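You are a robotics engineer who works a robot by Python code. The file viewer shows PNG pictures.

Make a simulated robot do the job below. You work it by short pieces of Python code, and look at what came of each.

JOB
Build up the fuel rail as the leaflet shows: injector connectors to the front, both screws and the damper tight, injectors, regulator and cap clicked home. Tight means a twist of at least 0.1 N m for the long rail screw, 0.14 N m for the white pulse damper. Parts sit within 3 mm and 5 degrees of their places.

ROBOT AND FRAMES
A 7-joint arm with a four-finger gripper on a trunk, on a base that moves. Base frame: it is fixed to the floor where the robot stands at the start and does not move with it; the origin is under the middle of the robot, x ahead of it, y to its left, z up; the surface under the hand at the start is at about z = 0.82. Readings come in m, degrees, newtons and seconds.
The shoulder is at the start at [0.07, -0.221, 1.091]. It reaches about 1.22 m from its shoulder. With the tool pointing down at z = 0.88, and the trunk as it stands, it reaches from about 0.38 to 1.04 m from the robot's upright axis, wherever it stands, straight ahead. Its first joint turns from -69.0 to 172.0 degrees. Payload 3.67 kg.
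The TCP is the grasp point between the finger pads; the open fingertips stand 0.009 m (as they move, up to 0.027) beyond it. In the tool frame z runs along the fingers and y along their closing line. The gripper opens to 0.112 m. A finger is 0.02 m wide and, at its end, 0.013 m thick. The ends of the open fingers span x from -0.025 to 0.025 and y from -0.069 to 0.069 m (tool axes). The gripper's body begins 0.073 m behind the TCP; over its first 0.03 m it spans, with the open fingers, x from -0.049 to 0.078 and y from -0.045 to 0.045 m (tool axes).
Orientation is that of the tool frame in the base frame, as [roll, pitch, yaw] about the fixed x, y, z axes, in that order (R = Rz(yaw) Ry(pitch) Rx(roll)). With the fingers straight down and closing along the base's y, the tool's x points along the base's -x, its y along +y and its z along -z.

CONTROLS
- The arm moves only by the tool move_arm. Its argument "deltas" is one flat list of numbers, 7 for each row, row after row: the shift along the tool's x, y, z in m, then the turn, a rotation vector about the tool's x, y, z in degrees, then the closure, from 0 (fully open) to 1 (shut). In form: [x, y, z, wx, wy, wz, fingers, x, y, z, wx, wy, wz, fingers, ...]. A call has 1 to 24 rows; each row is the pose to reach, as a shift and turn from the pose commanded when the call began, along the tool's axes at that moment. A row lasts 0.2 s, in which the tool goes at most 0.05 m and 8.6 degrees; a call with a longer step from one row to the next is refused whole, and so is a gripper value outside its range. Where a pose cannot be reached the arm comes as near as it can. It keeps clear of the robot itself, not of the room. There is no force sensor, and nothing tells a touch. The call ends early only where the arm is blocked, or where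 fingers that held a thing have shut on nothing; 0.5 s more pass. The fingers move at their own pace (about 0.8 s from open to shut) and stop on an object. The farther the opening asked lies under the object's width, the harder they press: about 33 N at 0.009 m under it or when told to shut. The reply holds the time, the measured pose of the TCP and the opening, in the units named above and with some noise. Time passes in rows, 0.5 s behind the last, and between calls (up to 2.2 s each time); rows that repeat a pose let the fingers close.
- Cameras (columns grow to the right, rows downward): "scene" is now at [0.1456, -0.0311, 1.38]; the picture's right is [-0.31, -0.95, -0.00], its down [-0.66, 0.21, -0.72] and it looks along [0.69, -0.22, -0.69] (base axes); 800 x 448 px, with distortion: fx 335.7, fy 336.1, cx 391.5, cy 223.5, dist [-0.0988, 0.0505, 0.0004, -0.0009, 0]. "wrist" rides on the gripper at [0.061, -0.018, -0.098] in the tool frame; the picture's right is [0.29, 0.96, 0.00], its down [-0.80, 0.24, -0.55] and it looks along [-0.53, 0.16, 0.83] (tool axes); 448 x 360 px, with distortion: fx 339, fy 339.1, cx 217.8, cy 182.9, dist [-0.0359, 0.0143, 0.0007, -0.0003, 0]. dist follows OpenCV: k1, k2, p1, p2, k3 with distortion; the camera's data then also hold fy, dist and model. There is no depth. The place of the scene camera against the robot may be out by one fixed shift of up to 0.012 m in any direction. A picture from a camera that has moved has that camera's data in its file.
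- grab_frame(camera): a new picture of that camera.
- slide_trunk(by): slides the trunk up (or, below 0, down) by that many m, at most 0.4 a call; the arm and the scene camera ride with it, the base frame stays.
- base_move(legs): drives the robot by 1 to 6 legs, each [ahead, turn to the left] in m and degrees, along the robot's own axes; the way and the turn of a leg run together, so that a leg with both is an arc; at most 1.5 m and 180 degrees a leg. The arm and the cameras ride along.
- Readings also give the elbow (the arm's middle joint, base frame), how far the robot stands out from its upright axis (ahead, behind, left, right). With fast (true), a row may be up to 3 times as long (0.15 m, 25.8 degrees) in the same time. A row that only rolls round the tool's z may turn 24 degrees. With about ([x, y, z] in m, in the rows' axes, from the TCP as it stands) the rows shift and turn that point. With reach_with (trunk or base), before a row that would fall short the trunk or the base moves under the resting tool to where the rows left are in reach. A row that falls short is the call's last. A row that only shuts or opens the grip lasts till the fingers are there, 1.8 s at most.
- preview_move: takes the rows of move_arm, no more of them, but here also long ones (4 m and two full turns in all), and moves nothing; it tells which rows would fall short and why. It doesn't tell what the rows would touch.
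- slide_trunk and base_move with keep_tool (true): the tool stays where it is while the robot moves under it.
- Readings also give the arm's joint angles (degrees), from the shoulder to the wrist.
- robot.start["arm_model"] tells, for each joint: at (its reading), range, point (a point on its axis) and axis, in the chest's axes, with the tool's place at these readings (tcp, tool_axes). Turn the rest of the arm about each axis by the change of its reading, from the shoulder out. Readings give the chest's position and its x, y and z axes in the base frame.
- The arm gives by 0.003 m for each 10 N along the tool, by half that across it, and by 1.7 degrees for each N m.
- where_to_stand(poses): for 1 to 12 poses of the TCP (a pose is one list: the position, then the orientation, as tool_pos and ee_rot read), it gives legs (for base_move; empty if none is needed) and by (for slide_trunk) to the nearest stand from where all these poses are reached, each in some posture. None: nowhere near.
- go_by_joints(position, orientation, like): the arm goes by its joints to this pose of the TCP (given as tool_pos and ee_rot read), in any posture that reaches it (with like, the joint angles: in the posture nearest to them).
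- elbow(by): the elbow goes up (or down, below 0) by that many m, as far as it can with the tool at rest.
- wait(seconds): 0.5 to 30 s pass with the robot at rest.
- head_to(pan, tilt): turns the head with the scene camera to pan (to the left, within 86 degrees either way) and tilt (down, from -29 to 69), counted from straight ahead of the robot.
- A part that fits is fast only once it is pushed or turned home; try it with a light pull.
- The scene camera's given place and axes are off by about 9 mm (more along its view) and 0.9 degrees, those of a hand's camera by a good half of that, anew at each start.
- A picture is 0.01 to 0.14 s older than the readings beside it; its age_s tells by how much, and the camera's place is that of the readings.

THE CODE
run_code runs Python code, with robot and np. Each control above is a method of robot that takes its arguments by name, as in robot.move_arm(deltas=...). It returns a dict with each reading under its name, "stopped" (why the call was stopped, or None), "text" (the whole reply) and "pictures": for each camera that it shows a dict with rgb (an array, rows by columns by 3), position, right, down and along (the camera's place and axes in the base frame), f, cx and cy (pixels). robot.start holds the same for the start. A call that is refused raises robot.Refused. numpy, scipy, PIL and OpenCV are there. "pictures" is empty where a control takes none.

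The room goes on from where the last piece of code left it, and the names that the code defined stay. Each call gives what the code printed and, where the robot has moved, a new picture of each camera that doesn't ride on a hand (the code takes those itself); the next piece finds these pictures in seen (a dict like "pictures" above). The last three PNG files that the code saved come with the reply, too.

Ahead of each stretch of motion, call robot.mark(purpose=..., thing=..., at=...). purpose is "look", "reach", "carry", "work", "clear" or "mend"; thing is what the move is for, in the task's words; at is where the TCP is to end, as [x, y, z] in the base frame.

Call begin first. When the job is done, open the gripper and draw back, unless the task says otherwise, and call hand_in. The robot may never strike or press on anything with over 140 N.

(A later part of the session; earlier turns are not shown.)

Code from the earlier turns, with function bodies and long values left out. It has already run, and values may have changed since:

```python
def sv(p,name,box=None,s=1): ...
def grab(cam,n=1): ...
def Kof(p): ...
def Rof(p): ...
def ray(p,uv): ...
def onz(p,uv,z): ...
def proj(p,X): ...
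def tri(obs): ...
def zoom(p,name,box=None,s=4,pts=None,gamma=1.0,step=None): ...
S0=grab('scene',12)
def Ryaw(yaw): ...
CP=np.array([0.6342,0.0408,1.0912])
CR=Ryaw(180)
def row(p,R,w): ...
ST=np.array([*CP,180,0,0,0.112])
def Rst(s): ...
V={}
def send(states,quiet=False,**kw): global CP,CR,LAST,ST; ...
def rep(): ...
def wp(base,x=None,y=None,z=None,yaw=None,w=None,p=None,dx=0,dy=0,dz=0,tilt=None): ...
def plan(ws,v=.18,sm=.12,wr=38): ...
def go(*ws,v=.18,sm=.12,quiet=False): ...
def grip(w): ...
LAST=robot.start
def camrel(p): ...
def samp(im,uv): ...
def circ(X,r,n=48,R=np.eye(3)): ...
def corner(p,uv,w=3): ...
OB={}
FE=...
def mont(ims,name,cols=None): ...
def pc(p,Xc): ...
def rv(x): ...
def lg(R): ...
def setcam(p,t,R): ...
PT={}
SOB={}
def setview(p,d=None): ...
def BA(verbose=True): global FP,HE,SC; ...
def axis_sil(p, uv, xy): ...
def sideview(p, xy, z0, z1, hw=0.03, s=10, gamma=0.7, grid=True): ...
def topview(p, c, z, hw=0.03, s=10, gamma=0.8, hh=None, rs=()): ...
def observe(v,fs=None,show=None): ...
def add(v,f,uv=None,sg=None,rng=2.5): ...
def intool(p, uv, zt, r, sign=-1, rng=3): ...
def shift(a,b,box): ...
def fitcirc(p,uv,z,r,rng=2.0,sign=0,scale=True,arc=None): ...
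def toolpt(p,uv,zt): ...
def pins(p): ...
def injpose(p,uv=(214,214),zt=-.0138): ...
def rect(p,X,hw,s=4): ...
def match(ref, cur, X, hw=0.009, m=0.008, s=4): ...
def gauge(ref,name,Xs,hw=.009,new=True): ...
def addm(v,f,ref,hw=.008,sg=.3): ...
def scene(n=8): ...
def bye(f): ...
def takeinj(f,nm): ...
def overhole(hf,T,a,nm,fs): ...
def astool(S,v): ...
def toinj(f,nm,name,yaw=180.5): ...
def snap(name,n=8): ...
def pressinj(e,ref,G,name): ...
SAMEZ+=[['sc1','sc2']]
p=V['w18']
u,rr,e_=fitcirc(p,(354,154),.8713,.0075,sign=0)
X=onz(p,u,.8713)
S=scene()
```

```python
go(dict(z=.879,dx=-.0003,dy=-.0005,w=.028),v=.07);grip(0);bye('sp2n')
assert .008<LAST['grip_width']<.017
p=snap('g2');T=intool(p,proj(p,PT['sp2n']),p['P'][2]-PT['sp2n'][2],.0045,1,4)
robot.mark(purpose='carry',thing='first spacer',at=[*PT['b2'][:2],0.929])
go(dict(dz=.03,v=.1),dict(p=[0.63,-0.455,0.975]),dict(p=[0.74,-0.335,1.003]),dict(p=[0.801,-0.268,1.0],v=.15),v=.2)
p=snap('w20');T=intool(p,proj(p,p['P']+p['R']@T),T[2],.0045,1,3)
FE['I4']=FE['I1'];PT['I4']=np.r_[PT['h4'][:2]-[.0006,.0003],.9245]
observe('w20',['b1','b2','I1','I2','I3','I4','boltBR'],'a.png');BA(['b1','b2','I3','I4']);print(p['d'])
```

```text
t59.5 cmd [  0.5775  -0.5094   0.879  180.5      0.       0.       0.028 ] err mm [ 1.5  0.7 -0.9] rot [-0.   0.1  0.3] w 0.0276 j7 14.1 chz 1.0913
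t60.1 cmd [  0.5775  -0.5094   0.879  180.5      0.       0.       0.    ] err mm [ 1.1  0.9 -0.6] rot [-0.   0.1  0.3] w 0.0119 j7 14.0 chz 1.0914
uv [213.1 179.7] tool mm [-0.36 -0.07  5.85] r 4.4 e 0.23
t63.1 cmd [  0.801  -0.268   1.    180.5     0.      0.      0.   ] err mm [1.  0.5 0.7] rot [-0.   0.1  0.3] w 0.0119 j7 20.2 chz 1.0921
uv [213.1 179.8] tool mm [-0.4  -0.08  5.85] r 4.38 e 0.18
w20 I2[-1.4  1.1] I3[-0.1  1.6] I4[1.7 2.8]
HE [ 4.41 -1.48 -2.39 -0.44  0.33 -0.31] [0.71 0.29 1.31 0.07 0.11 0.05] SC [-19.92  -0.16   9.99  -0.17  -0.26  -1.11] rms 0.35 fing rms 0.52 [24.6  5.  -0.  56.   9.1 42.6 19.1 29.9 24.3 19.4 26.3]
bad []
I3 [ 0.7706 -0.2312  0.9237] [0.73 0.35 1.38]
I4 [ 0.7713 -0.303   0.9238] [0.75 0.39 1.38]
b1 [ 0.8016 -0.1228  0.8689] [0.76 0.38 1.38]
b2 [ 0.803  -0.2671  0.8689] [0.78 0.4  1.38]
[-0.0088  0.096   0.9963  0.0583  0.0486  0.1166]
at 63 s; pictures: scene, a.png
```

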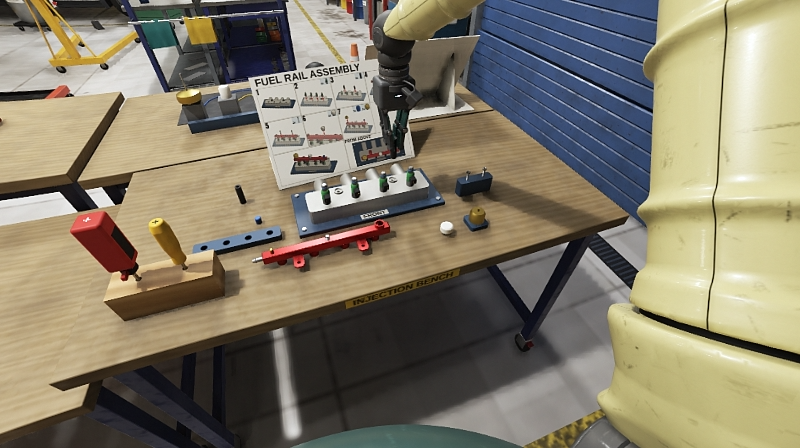

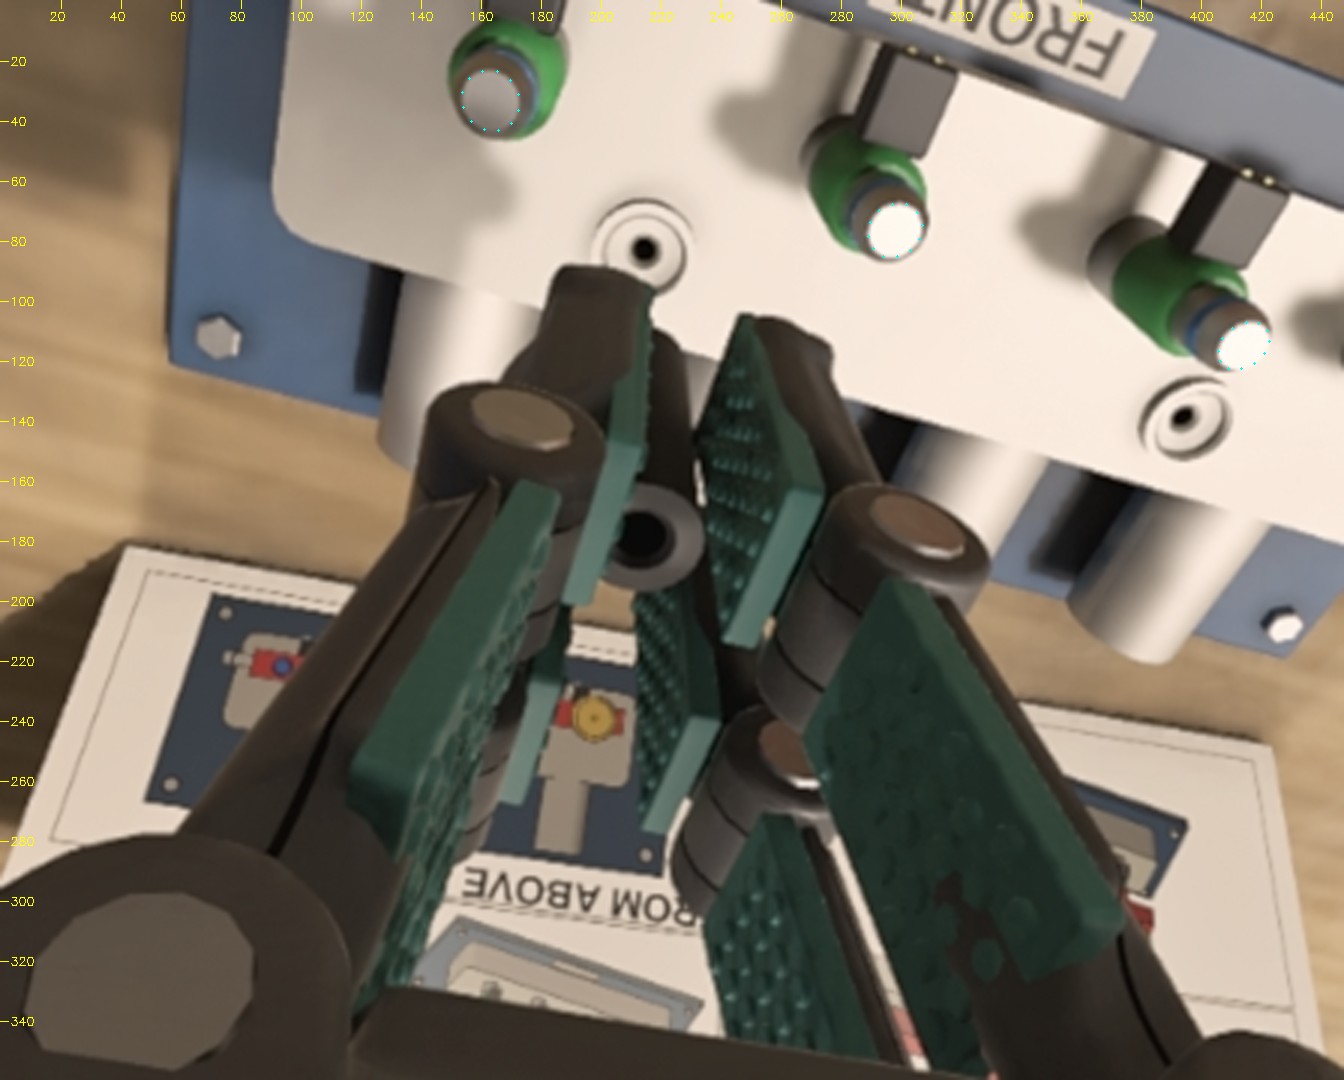

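```python
add('w20','b2');add('w20','b1');addm('w20','boltBR','w15');addm('w20','boltBL','w14',sg=.5);BA(['b1','b2'])
off=(Ryaw(180.5)@T)[:2]
go(dict(p=[*(PT['b2'][:2]-off),.941]),v=.1)
p=snap('w21');observe('w21',['I2','I3','I4']);add('w21','b1');BA(['b2']);e=PT['b2'][:2]-off-p['P'][:2];print(p['d'],e)
zoom(p,'a.png',None,3,np.r_[proj(p,circ(p['P']+p['R']@(T+[0,0,.0515]),.0079,24)),proj(p,circ(PT['b2']+[0,0,.007],.0105,24))],gamma=.7)
mont([topview(V['w20'],PT['b2'],z,.016,14,rs=(8,9,10,11),gamma=1.5) for z in(.871,.875)],'b.png')
```

```text
w20 b2 [214.2  82.9] [0.3 0.2] r 2.36 e 0.07
w20 b1 [393.8 138.4] [-0.2  0.1] r 2.13 e 0.12
w20 boltBR match 0.95 [0.5 0.1]
w20 boltBL match 0.99 [-0.1  0.3]
HE [ 4.39 -1.5  -2.4  -0.44  0.34 -0.32] [0.71 0.28 1.31 0.07 0.11 0.05] SC [-19.89  -0.26  10.01  -0.17  -0.25  -1.11] rms 0.34 fing rms 0.51 [24.6  5.  -0.  56.   9.1 42.6 19.1 29.9 24.4 19.4 26.3]
bad []
b1 [ 0.8016 -0.1228  0.8689] [0.75 0.37 1.36]
b2 [ 0.803  -0.267   0.8689] [0.76 0.35 1.37]
t64.5 cmd [  0.8026  -0.267    0.941  180.5      0.       0.       0.    ] err mm [0.1 0.8 0.8] rot [-0.   0.1  0.3] w 0.0119 j7 20.6 chz 1.0921
w21 I3[1.7 1.2] I4[3.  1.8]
w21 b1 [436.5 178.2] [0.5 0.5] r 2.24 e 0.19
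HE [ 4.39 -1.54 -2.39 -0.45  0.34 -0.32] [0.71 0.28 1.31 0.07 0.1  0.05] SC [-19.88  -0.32  10.03  -0.16  -0.25  -1.1 ] rms 0.34 fing rms 0.51 [24.6  5.  -0.  56.   9.1 42.6 19.1 29.9 24.4 19.4 26.3]
bad []
b2 [ 0.803  -0.267   0.8688] [0.75 0.35 1.36]
[-0.144  -0.3544  0.7016  0.0397  0.0212  0.124 ] [0.0002 0.0004]
at 65 s; pictures: scene, a.png, b.png
```

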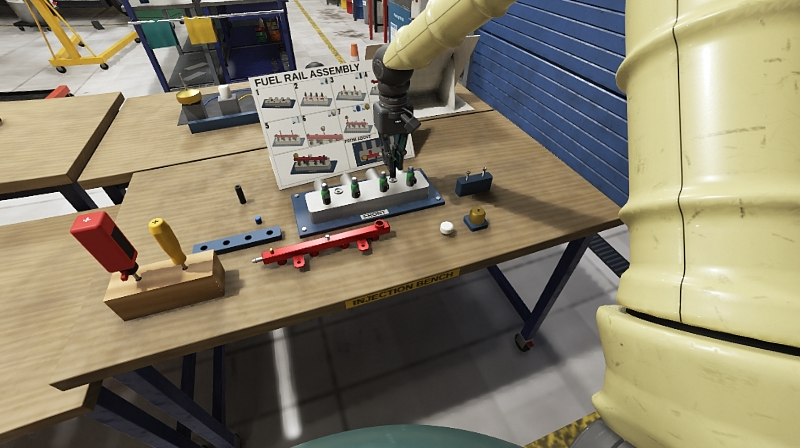

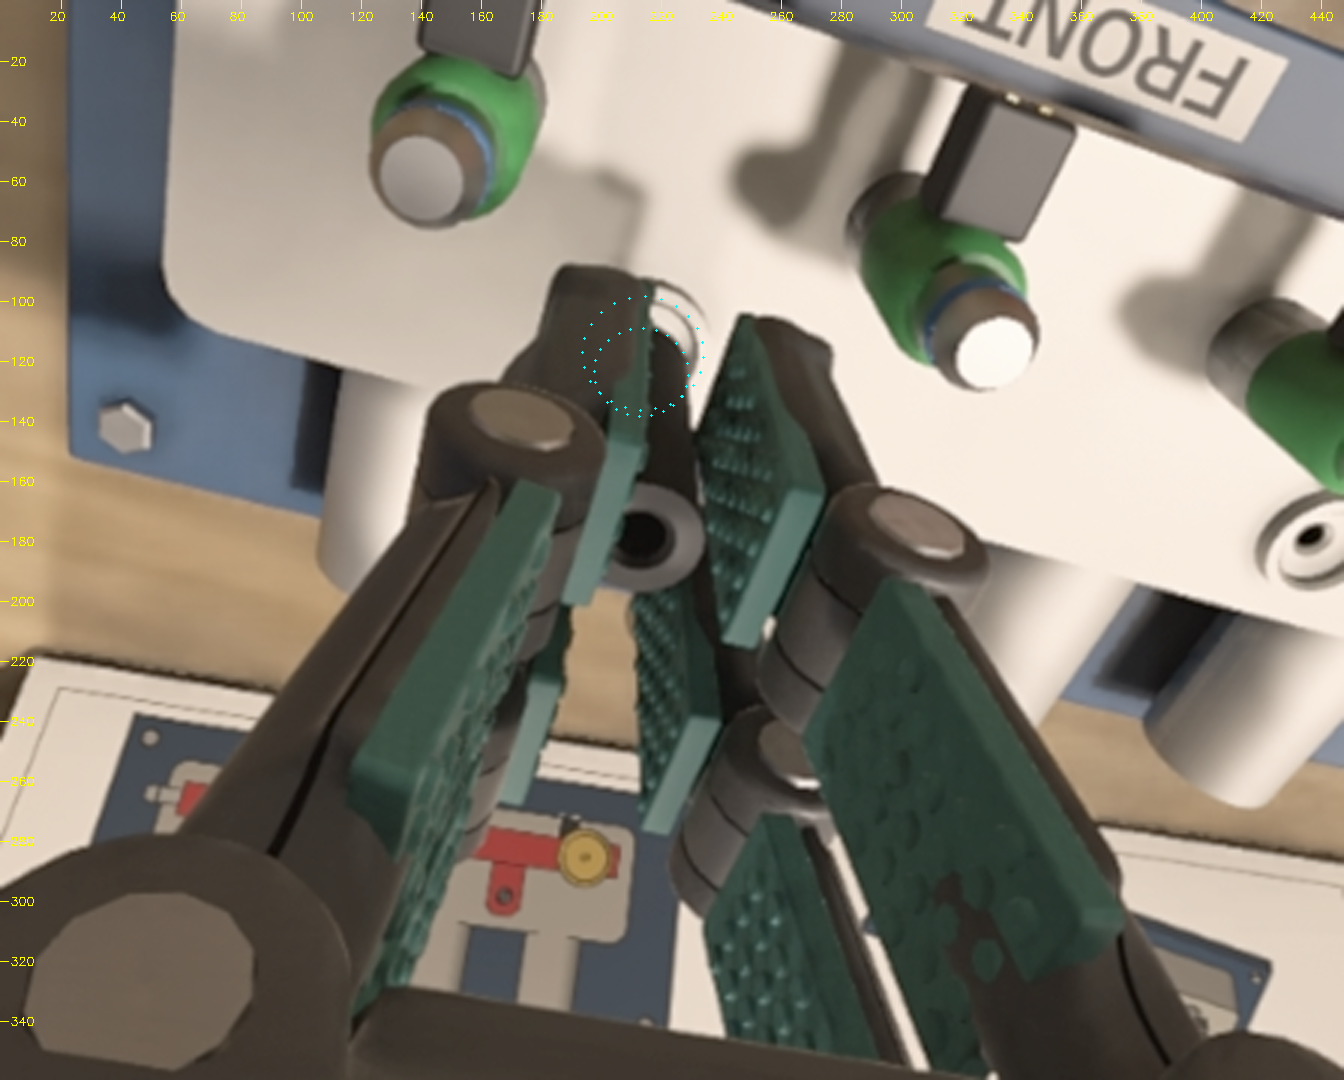

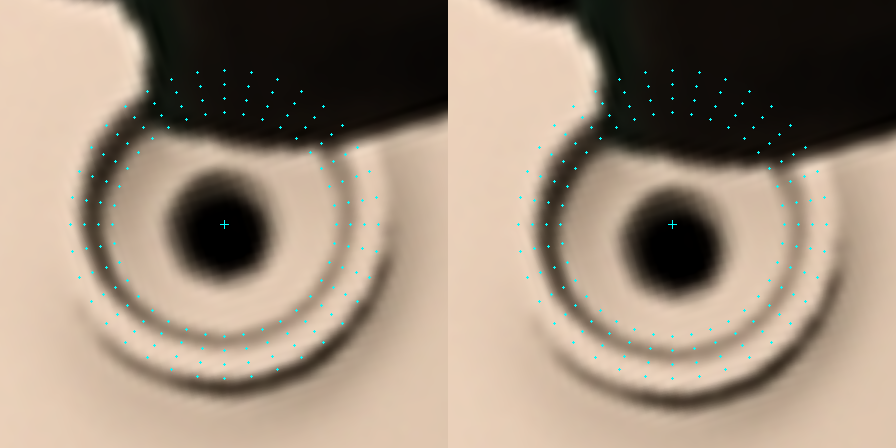

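```python
go(dict(z=.926,dx=e[0],dy=e[1]),v=.025)
p=gauge('w21','s1',['I3','I4','boltBR'],.006);T2=intool(p,proj(p,p['P']+p['R']@T),T[2],.0045,1,3);print(p['P']+p['R']@T2)
zoom(p,'a.png',(150,70,300,230),5,gamma=.8);
```

```text
t65.7 cmd [  0.8028  -0.2666   0.926  180.5      0.       0.       0.    ] err mm [ 0.4 -0.3  5.5] rot [-0.   0.1  0.3] w 0.0119 j7 21.1 chz 1.0921
s1 actual [ 0.8025 -0.267   0.9306] dev [-0.22 -0.41  4.63  0.01  0.04  0.2 ] match [0.99, 0.98, 0.99] rms 0.45
uv [213.  179.7] tool mm [-0.38 -0.12  5.85] r 4.41 e 0.19
[ 0.8029 -0.2671  0.9248]
at 66 s; pictures: scene, a.png
```

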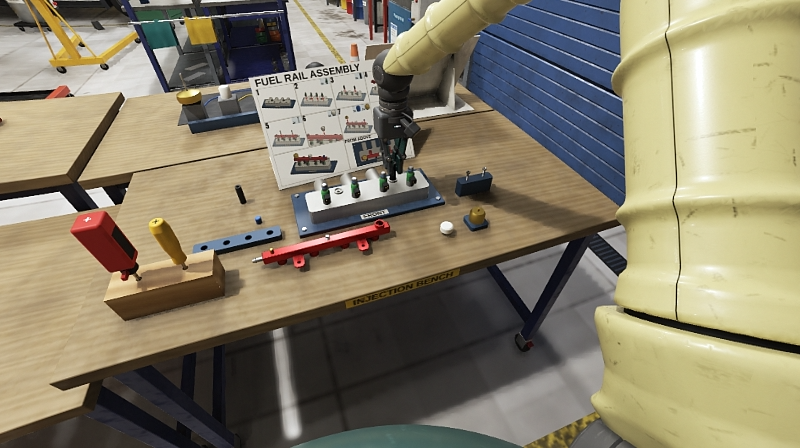

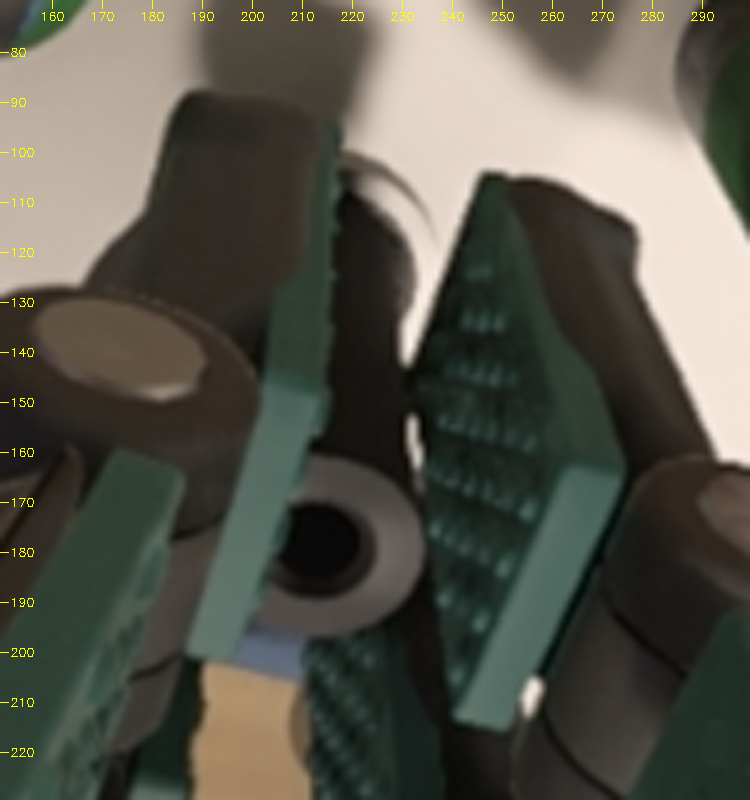

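```python
robot.mark(purpose='clear',thing='first spacer',at=[*ST[:2],0.975])
send([wp(ST,z=.9298),wp(ST,z=.9298,w=.024)])
t=PT['sp1'][:2]-[.0005,0]
robot.mark(purpose='reach',thing='second spacer',at=[*t,0.879])
go(dict(z=.982,v=.09),dict(p=[.825,0.0,.98],w=.034,v=.23),dict(p=[t[0]-.008,t[1]-.01,.95],v=.2),dict(p=[*t,.91],v=.1))
p=snap('w22');FE['sp1t']=(.8727,.0045,1);PT['sp1t']=np.r_[PT['sp1'][:2],.8727];zoom(p,'a.png',None,2,proj(p,PT['sp1t']))
```

```text
t66.5 cmd [  0.8028  -0.2666   0.9298 180.5      0.       0.       0.024 ] err mm [0.8 0.2 1.9] rot [-0.   0.1  0.3] w 0.024 j7 21.1 chz 1.0914
t70.2 cmd [  0.908    0.1231   0.91   180.5      0.       0.       0.034 ] err mm [0.8 1.6 0.5] rot [-0.   0.   0.1] w 0.0326 j7 33.3 chz 1.0913
at 70 s; pictures: scene, a.png
```

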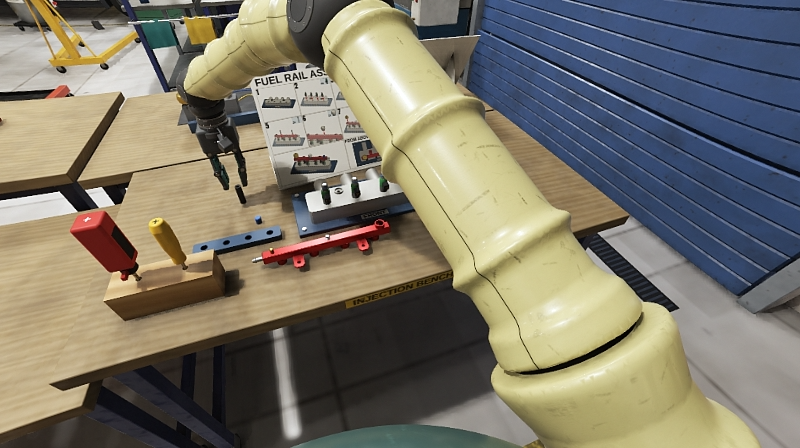

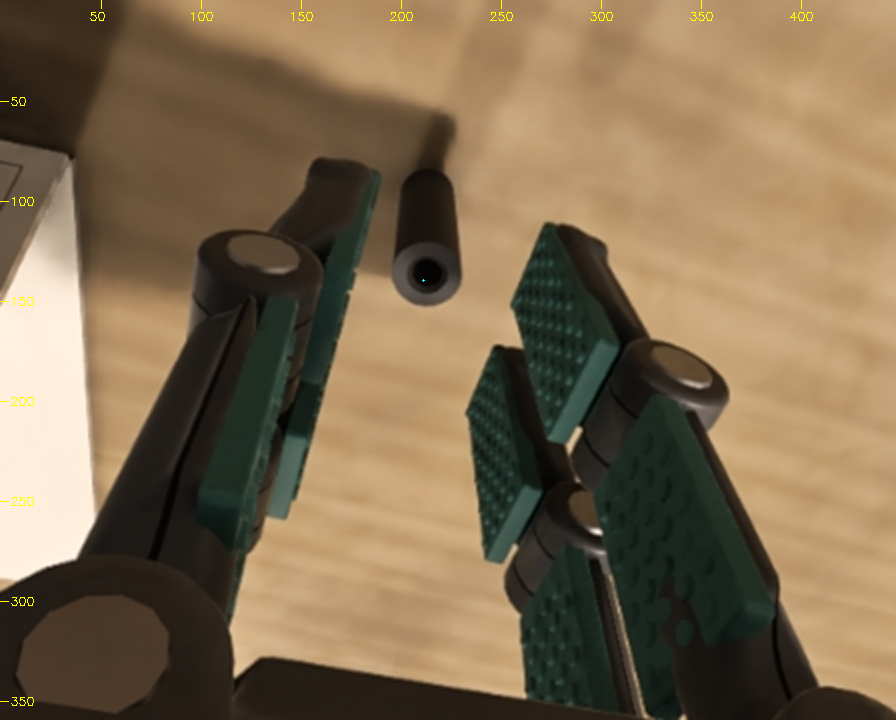

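```python
T=intool(p,(212.8,137.3),p['P'][2]-.8722,.0045,1);c=p['R']@(T-[-.0004,-.0001,T[2]]);print(c)
go(dict(z=.879,dx=c[0],dy=c[1],w=.028),v=.07);grip(0);bye('sp1');bye('sp1t')
assert .008<LAST['grip_width']<.017
robot.mark(purpose='carry',thing='second spacer',at=[*PT['b1'][:2],0.931])
go(dict(dz=.03,v=.1),dict(p=[0.865,0.085,0.955]),dict(p=[0.815,-0.03,0.995]),dict(p=[0.802,-0.120,0.995],v=.15),v=.2)
p=snap('w23');T=intool(p,(213.1,179.8),.006,.0045,1,3)
FE['S2']=(.9245,.0045,1);PT['S2']=np.r_[PT['b2'][:2],.9245]
observe('w23',['b1','I1','I2','I3','S2','boltBL'],'a.png');add('w23','b1');BA(['b1','I1','I2']);print(p['d'])
off=(Ryaw(180.5)@T)[:2]
go(dict(p=[*(PT['b1'][:2]-off),.942]),v=.1)
p=snap('w24');observe('w24',['I1','I2','I3']);BA(['b1']);e=PT['b1'][:2]-off-p['P'][:2];print(p['d'],e)
zoom(p,'b.png',(120,40,340,220),5,np.r_[proj(p,circ(p['P']+p['R']@(T+[0,0,.0515]),.0079,24)),proj(p,circ(PT['b1']+[0,0,.006],.0115,24))],gamma=.7);
```

```text
uv [212.8 138. ] tool mm [ 1.03 -0.74 38.18] r 4.27 e 0.21
[-0.0014 -0.0007  0.    ]
t71.2 cmd [  0.9066   0.1224   0.879  180.5      0.       0.       0.028 ] err mm [-0.3  1.2  1.1] rot [-0.   0.1  0.2] w 0.0289 j7 33.5 chz 1.0913
t72.0 cmd [  0.9066   0.1224   0.879  180.5      0.       0.       0.    ] err mm [-0.2  1.3  1.1] rot [-0.   0.1  0.2] w 0.0105 j7 33.5 chz 1.0913
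t74.8 cmd [  0.802  -0.12    0.995 180.5     0.      0.      0.   ] err mm [-0.5  0.3 -2. ] rot [-0.1  0.1  0.2] w 0.0105 j7 28.5 chz 1.0916
uv [213.8 178.7] tool mm [0.06 0.06 6.  ] r 4.29 e 0.17
w23 b1[-0.6  0.5] I1[-1.1  0.6] I2[-0.4  0.6]
w23 b1 [208.9  82.2] [-0.6  0.5] r 2.41 e 0.06
HE [ 4.36 -1.53 -2.39 -0.45  0.35 -0.32] [0.71 0.27 1.31 0.06 0.1  0.05] SC [-19.84  -0.39  10.12  -0.16  -0.24  -1.1 ] rms 0.34 fing rms 0.51 [24.6  5.  -0.  56.   9.1 42.6 19.1 29.9 24.4 19.4 26.3]
bad []
I1 [ 0.7693 -0.0872  0.9238] [0.71 0.37 1.34]
I2 [ 0.7699 -0.1592  0.9238] [0.71 0.31 1.34]
b1 [ 0.8017 -0.1229  0.8688] [0.74 0.34 1.35]
[-0.7691  0.3182 -0.9903 -0.0328  0.0658  0.0902]
t76.0 cmd [  0.8018  -0.123    0.942  180.5      0.       0.       0.    ] err mm [-1.  -1.3 -1.2] rot [-0.   0.1  0.1] w 0.0105 j7 28.8 chz 1.0916
w24 I1[-1.  -1.3] I2[-1.  -1.6]
HE [ 4.36 -1.52 -2.38 -0.45  0.35 -0.32] [0.71 0.27 1.31 0.06 0.1  0.05] SC [-19.86  -0.41  10.11  -0.16  -0.25  -1.1 ] rms 0.34 fing rms 0.51 [24.6  5.  -0.  56.   9.1 42.6 19.1 29.9 24.4 19.4 26.3]
bad []
b1 [ 0.8017 -0.1229  0.8688] [0.73 0.34 1.35]
[-0.4377 -0.5749 -0.5661  0.0039  0.0622  0.0646] [0.0005 0.0005]
at 76 s; pictures: scene, a.png, b.png
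```

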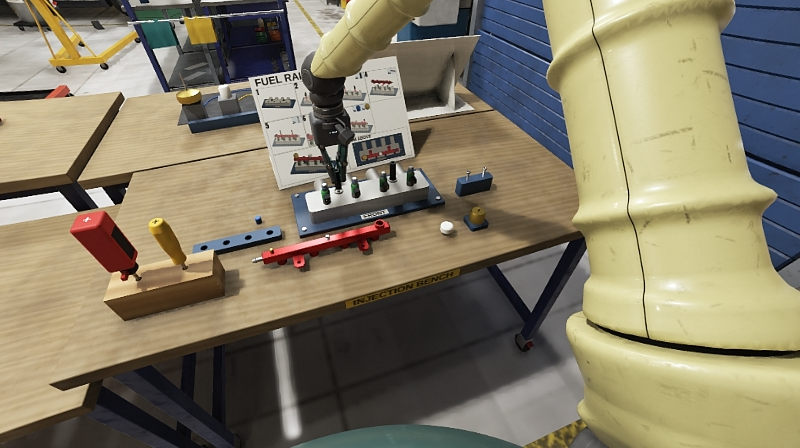

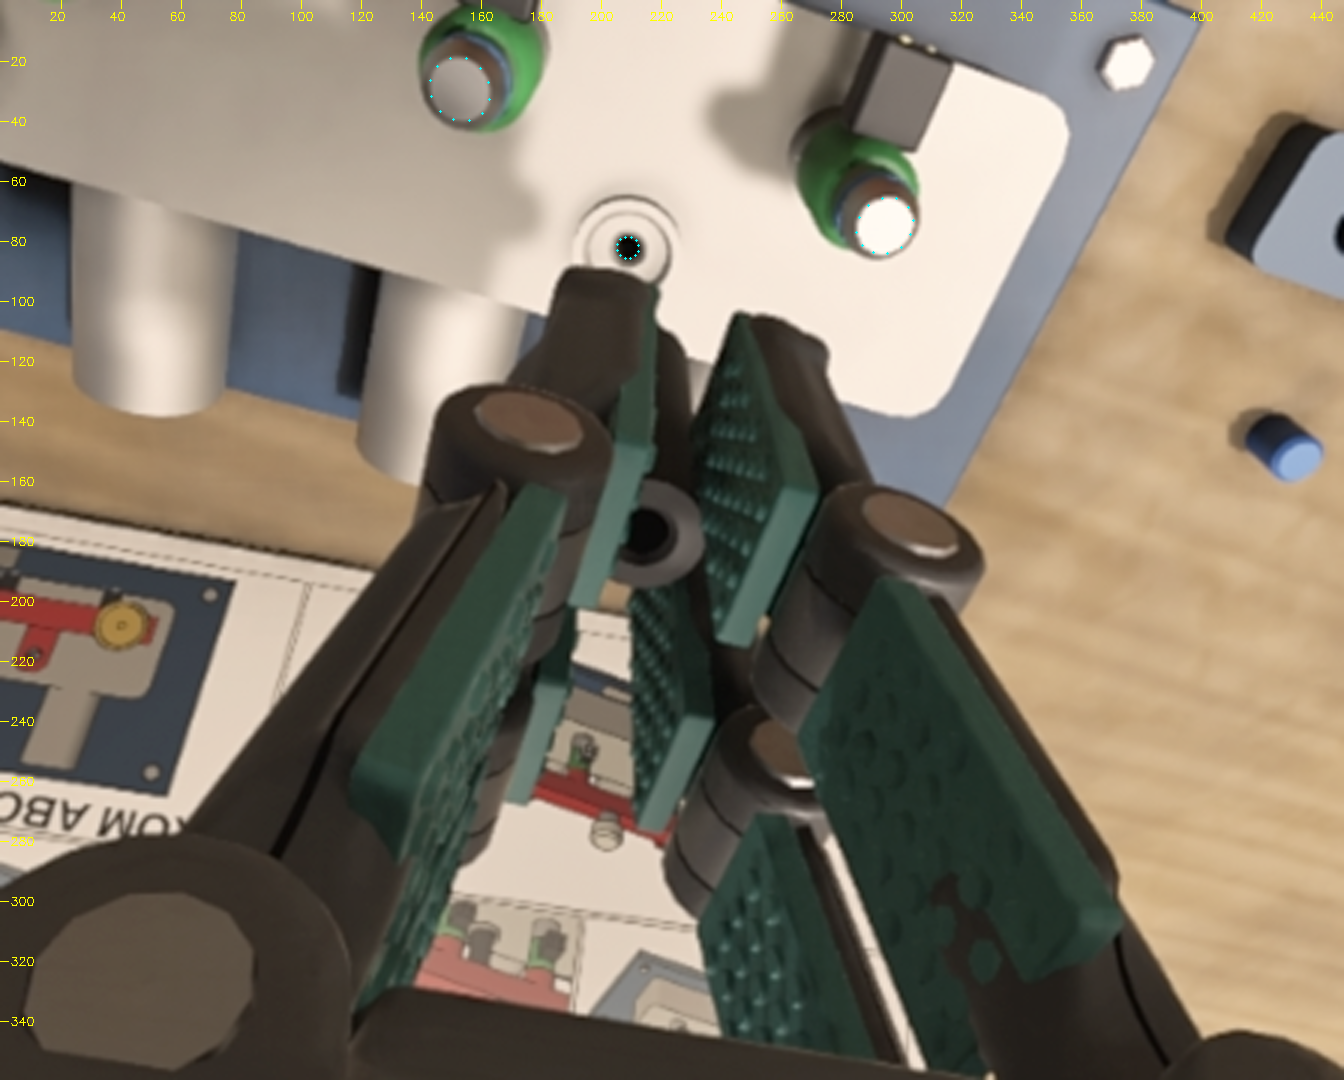

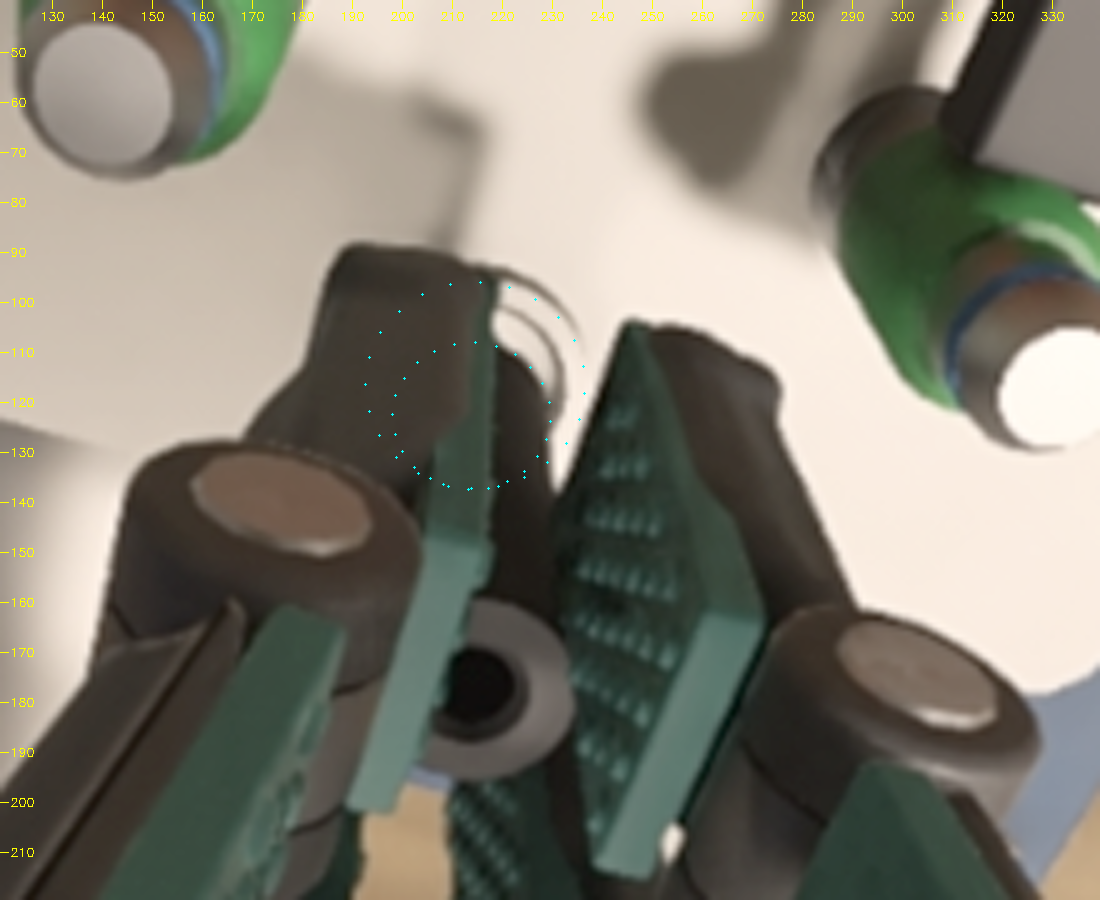

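```python
go(dict(z=.9285,dx=e[0]-.0004,dy=e[1]),v=.025)
p=gauge('w24','s2',['I1','I2'],.006);T2=intool(p,(213.8,178.7),.0072,.0045,1,3);print(p['P']+p['R']@T2)
zoom(p,'a.png',(150,70,300,230),5,gamma=.8)
# the rail, from the first pictures
FE['stud']=(.86,.005,-1);add('w0','stud',(95.5,45.3),.4);SOB['stud']=(np.array([326.9,235.9]),.5)
FE['tabL']=(.84,.0033,2);add('w0','tabL',(180.7,28.5));SOB['tabL']=(np.array([298.6,261.5]),.4)
BA(['stud','tabL','valve'])
for uv,z in[((362.8,244.8),PT['tabL'][2]),((379,222.7),.862)]:print(onz(S0,uv,z))
mont([topview(V['w0'],(.65,-.06),.852,.19,4,hh=.05),topview(S0,(.65,-.06),.852,.19,4,hh=.05),topview(V['w1'],(.65,-.06),.852,.19,4,hh=.05)],'b.png',1)
mont([sideview(S0,PT['stud'],.79,.89,.1,7)],'c.png')
```

```text
t77.0 cmd [  0.8018  -0.1224   0.9285 180.5      0.       0.       0.    ] err mm [-0.  -0.2  3.7] rot [-0.   0.1  0.2] w 0.0105 j7 29.5 chz 1.0919
s2 actual [ 0.8016 -0.1227  0.9314] dev [-0.21 -0.23  2.88  0.03  0.15  0.16] match [0.99, 0.98] rms 0.36
uv [213.9 178.8] tool mm [-0.72  0.33  7.2 ] r 4.29 e 0.23
[ 0.8023 -0.1223  0.9242]
w0 stud [94.1 46.2] [-1.4  0.9] r 4.12 e 0.08
w0 tabL [180.3  28.3] [-0.4 -0.2] r 3.59 e 0.08
HE [ 4.36 -1.52 -2.38 -0.45  0.35 -0.32] [0.71 0.27 1.31 0.06 0.1  0.05] SC [-19.77  -0.8   10.38  -0.14  -0.23  -1.08] rms 0.34 fing rms 0.51 [24.6  5.  -0.  56.   9.1 42.6 19.1 29.9 24.4 19.3 26.3]
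bad []
stud [ 0.6652 -0.0667  0.8589] [1.1  0.74 2.58]
tabL [0.6309 0.0056 0.8366] [0.83 0.38 2.22]
valve [0.6619 0.0562 0.8632] [0.76 0.34 1.78]
[ 0.6336 -0.139   0.8366]
[ 0.6649 -0.1877  0.862 ]
at 77 s; pictures: scene, a.png, b.png, c.png
```

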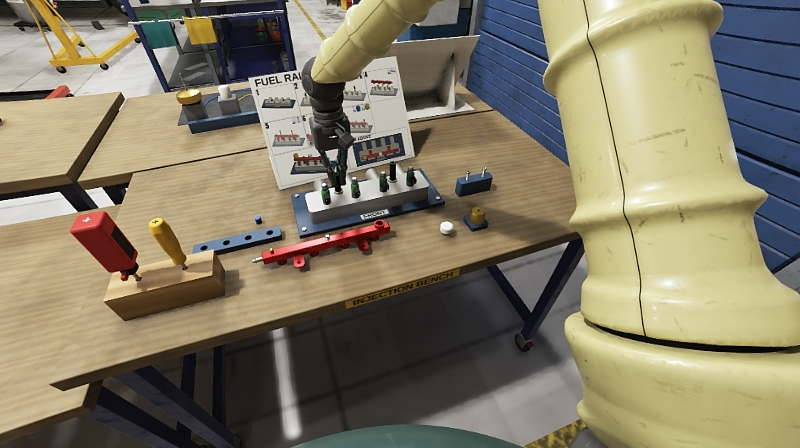

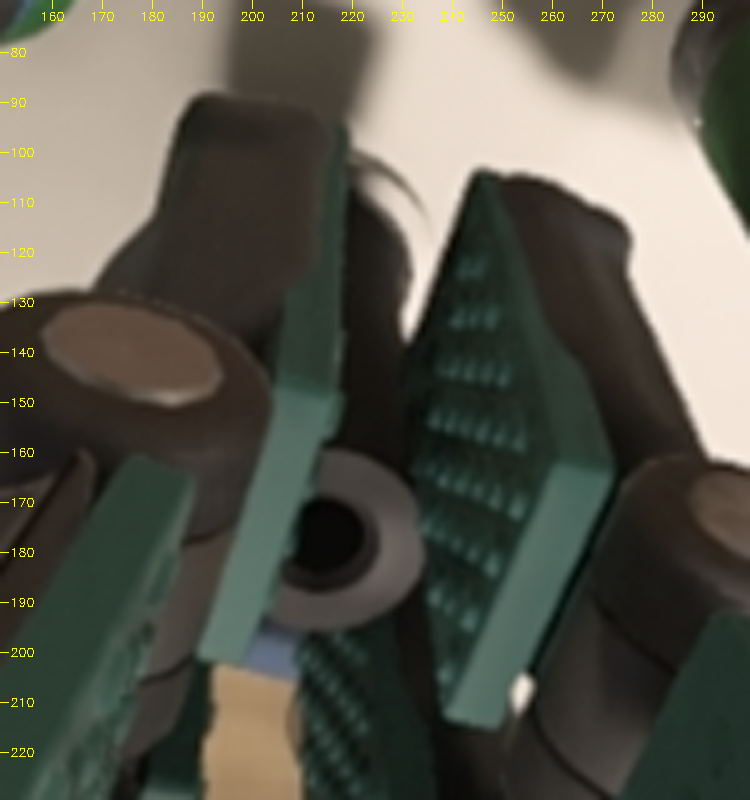

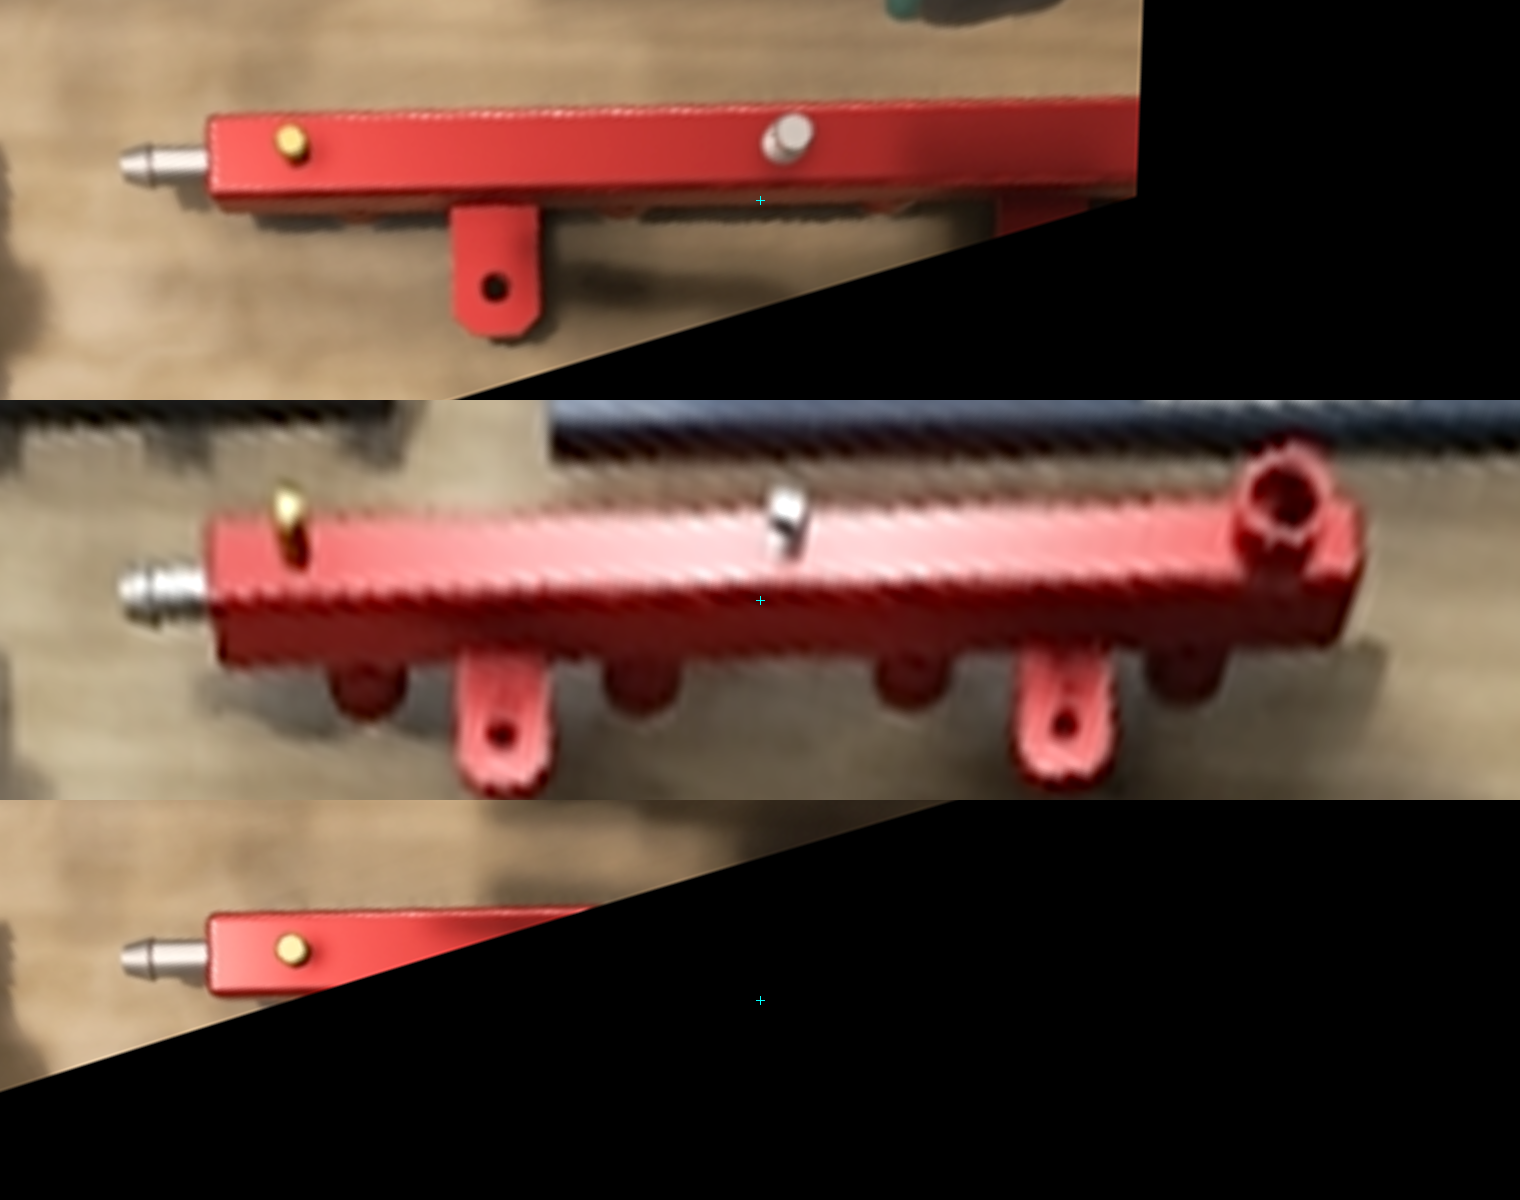

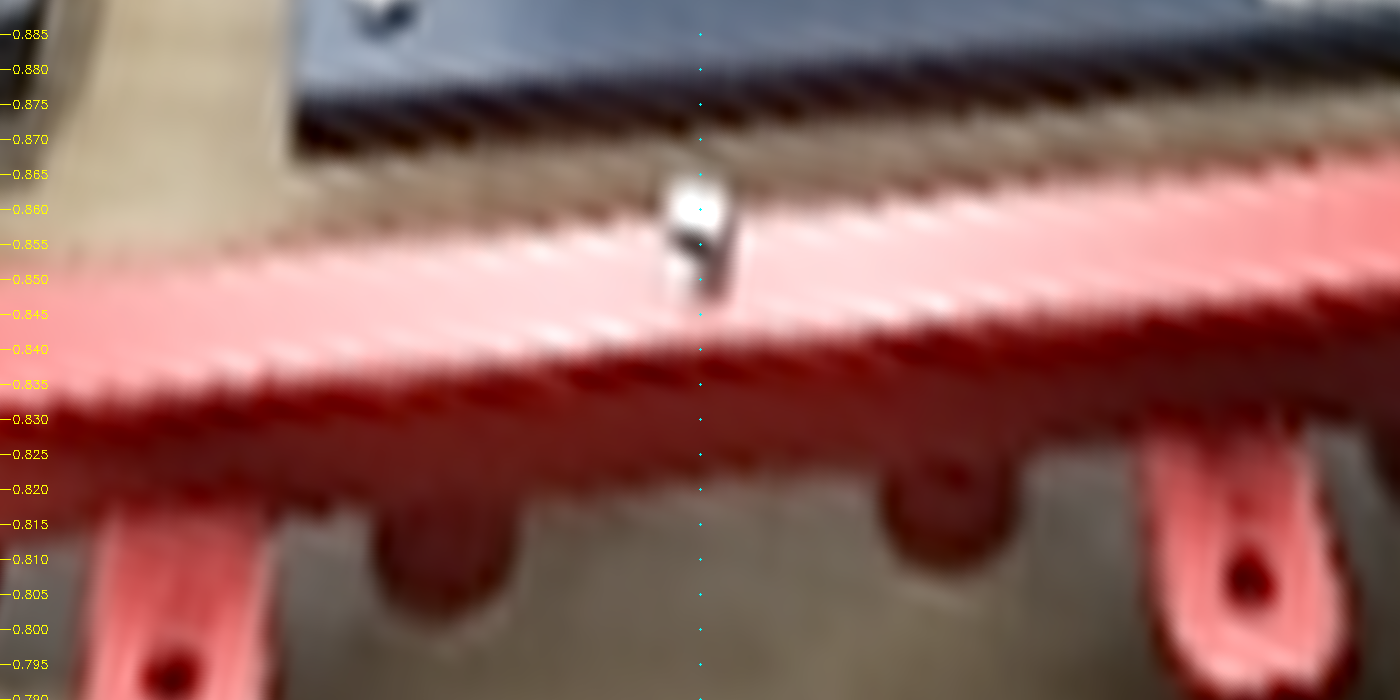

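```python
print(LAST['text'])
def prev(states):
    global CP,CR
    CP=ST[:3].copy();CR=Rst(ST);return robot.preview_move(deltas=[float(x) for s in states for x in row(s[:3],Rst(s),s[6])])['text']
for y0,y1 in((91,270.5),(271,90.5)):
    print(prev([wp(ST,z=.98),wp(ST,p=[.665,-.067,.93],yaw=y0),wp(ST,p=[.665,-.067,.858],yaw=y0),wp(ST,p=[.68,-.13,1.0],yaw=y0),wp(ST,p=[.69,-.15,1.0],yaw=180),wp(ST,p=[.77,-.195,1.0],yaw=y1),wp(ST,p=[.77,-.195,.95],yaw=y1)]))
print(onz(S0,(414.2,156.5),.82),onz(S0,(279.3,189.7),.82))
```

```text
t: 77.0
tool_pos: [0.8018, -0.1226, 0.9322]
ee_rot: [180.0, -0.1, -179.3]
grip_width: 0.0105
joint angles: [135.3, 10.5, 22.7, 93.0, -30.3, -50.8, 29.5]
elbow: [0.4544, -0.3019, 1.4325]
joints allow a turn about the tool's z of: [140.0, -220.0]
trunk travel left (down, up): [-0.539, 0.301]
robot x, y, heading: [0.0047, 0.0009, -0.2]
stands out: [0.871, 0.28, 0.3, 0.385]
chest position: [-0.0, 0.0, 1.0919]
chest axes: [[1.0, -0.0001, 0.0], [0.0001, 1.0, 0.0004], [0.0, -0.0004, 1.0]]
head pan, tilt: [-17.9, 43.7]
every row is in reach
every row is in reach
[ 0.9615 -0.3958  0.82  ] [0.9267 0.0236 0.82  ]
at 77 s; pictures: scene
```

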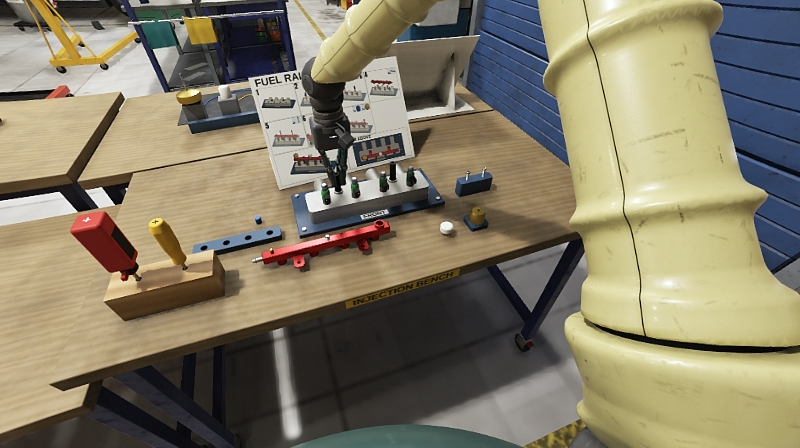

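```python
robot.mark(purpose='clear',thing='second spacer',at=[*ST[:2],0.975])
send([wp(ST,z=.931),wp(ST,z=.931,w=.024)])
robot.mark(purpose='reach',thing='fuel rail',at=[0.6645,-0.0667,0.856])
go(dict(z=.98,v=.09),dict(p=[.675,-.07,.965],w=.05,yaw=95),v=.15)
p=snap('w25');FE['S1']=FE['S2'];PT['S1']=np.r_[PT['b1'][:2],.9245];SAMEZ+=[['S1','S2'],['tabL','tabR']]
FE['stud']=(.859,.0041,-1);FE['tabR']=FE['tabL']=(.8366,.0035,2);PT['tabR']=np.array([.6336,-.139,.8366]);SOB['tabR']=(np.array([362.8,244.8]),.4)
observe('w25',None,'a.png')
```

```text
t77.8 cmd [  0.8018  -0.1224   0.931  180.5      0.       0.       0.024 ] err mm [ 0.5 -0.1  0.8] rot [0.  0.  0.2] w 0.0243 j7 29.5 chz 1.0917
t81.4 cmd [ 0.675 -0.07   0.965 95.     0.     0.     0.05 ] err mm [ 0.9 -0.8  0.7] rot [-0.07 -0.31  0.2 ] w 0.0499 j7 96.3 chz 1.0911
w25 boltFL[-0.8  1.9] stud[-1.9  1.8]
at 81 s; pictures: scene, a.png
```

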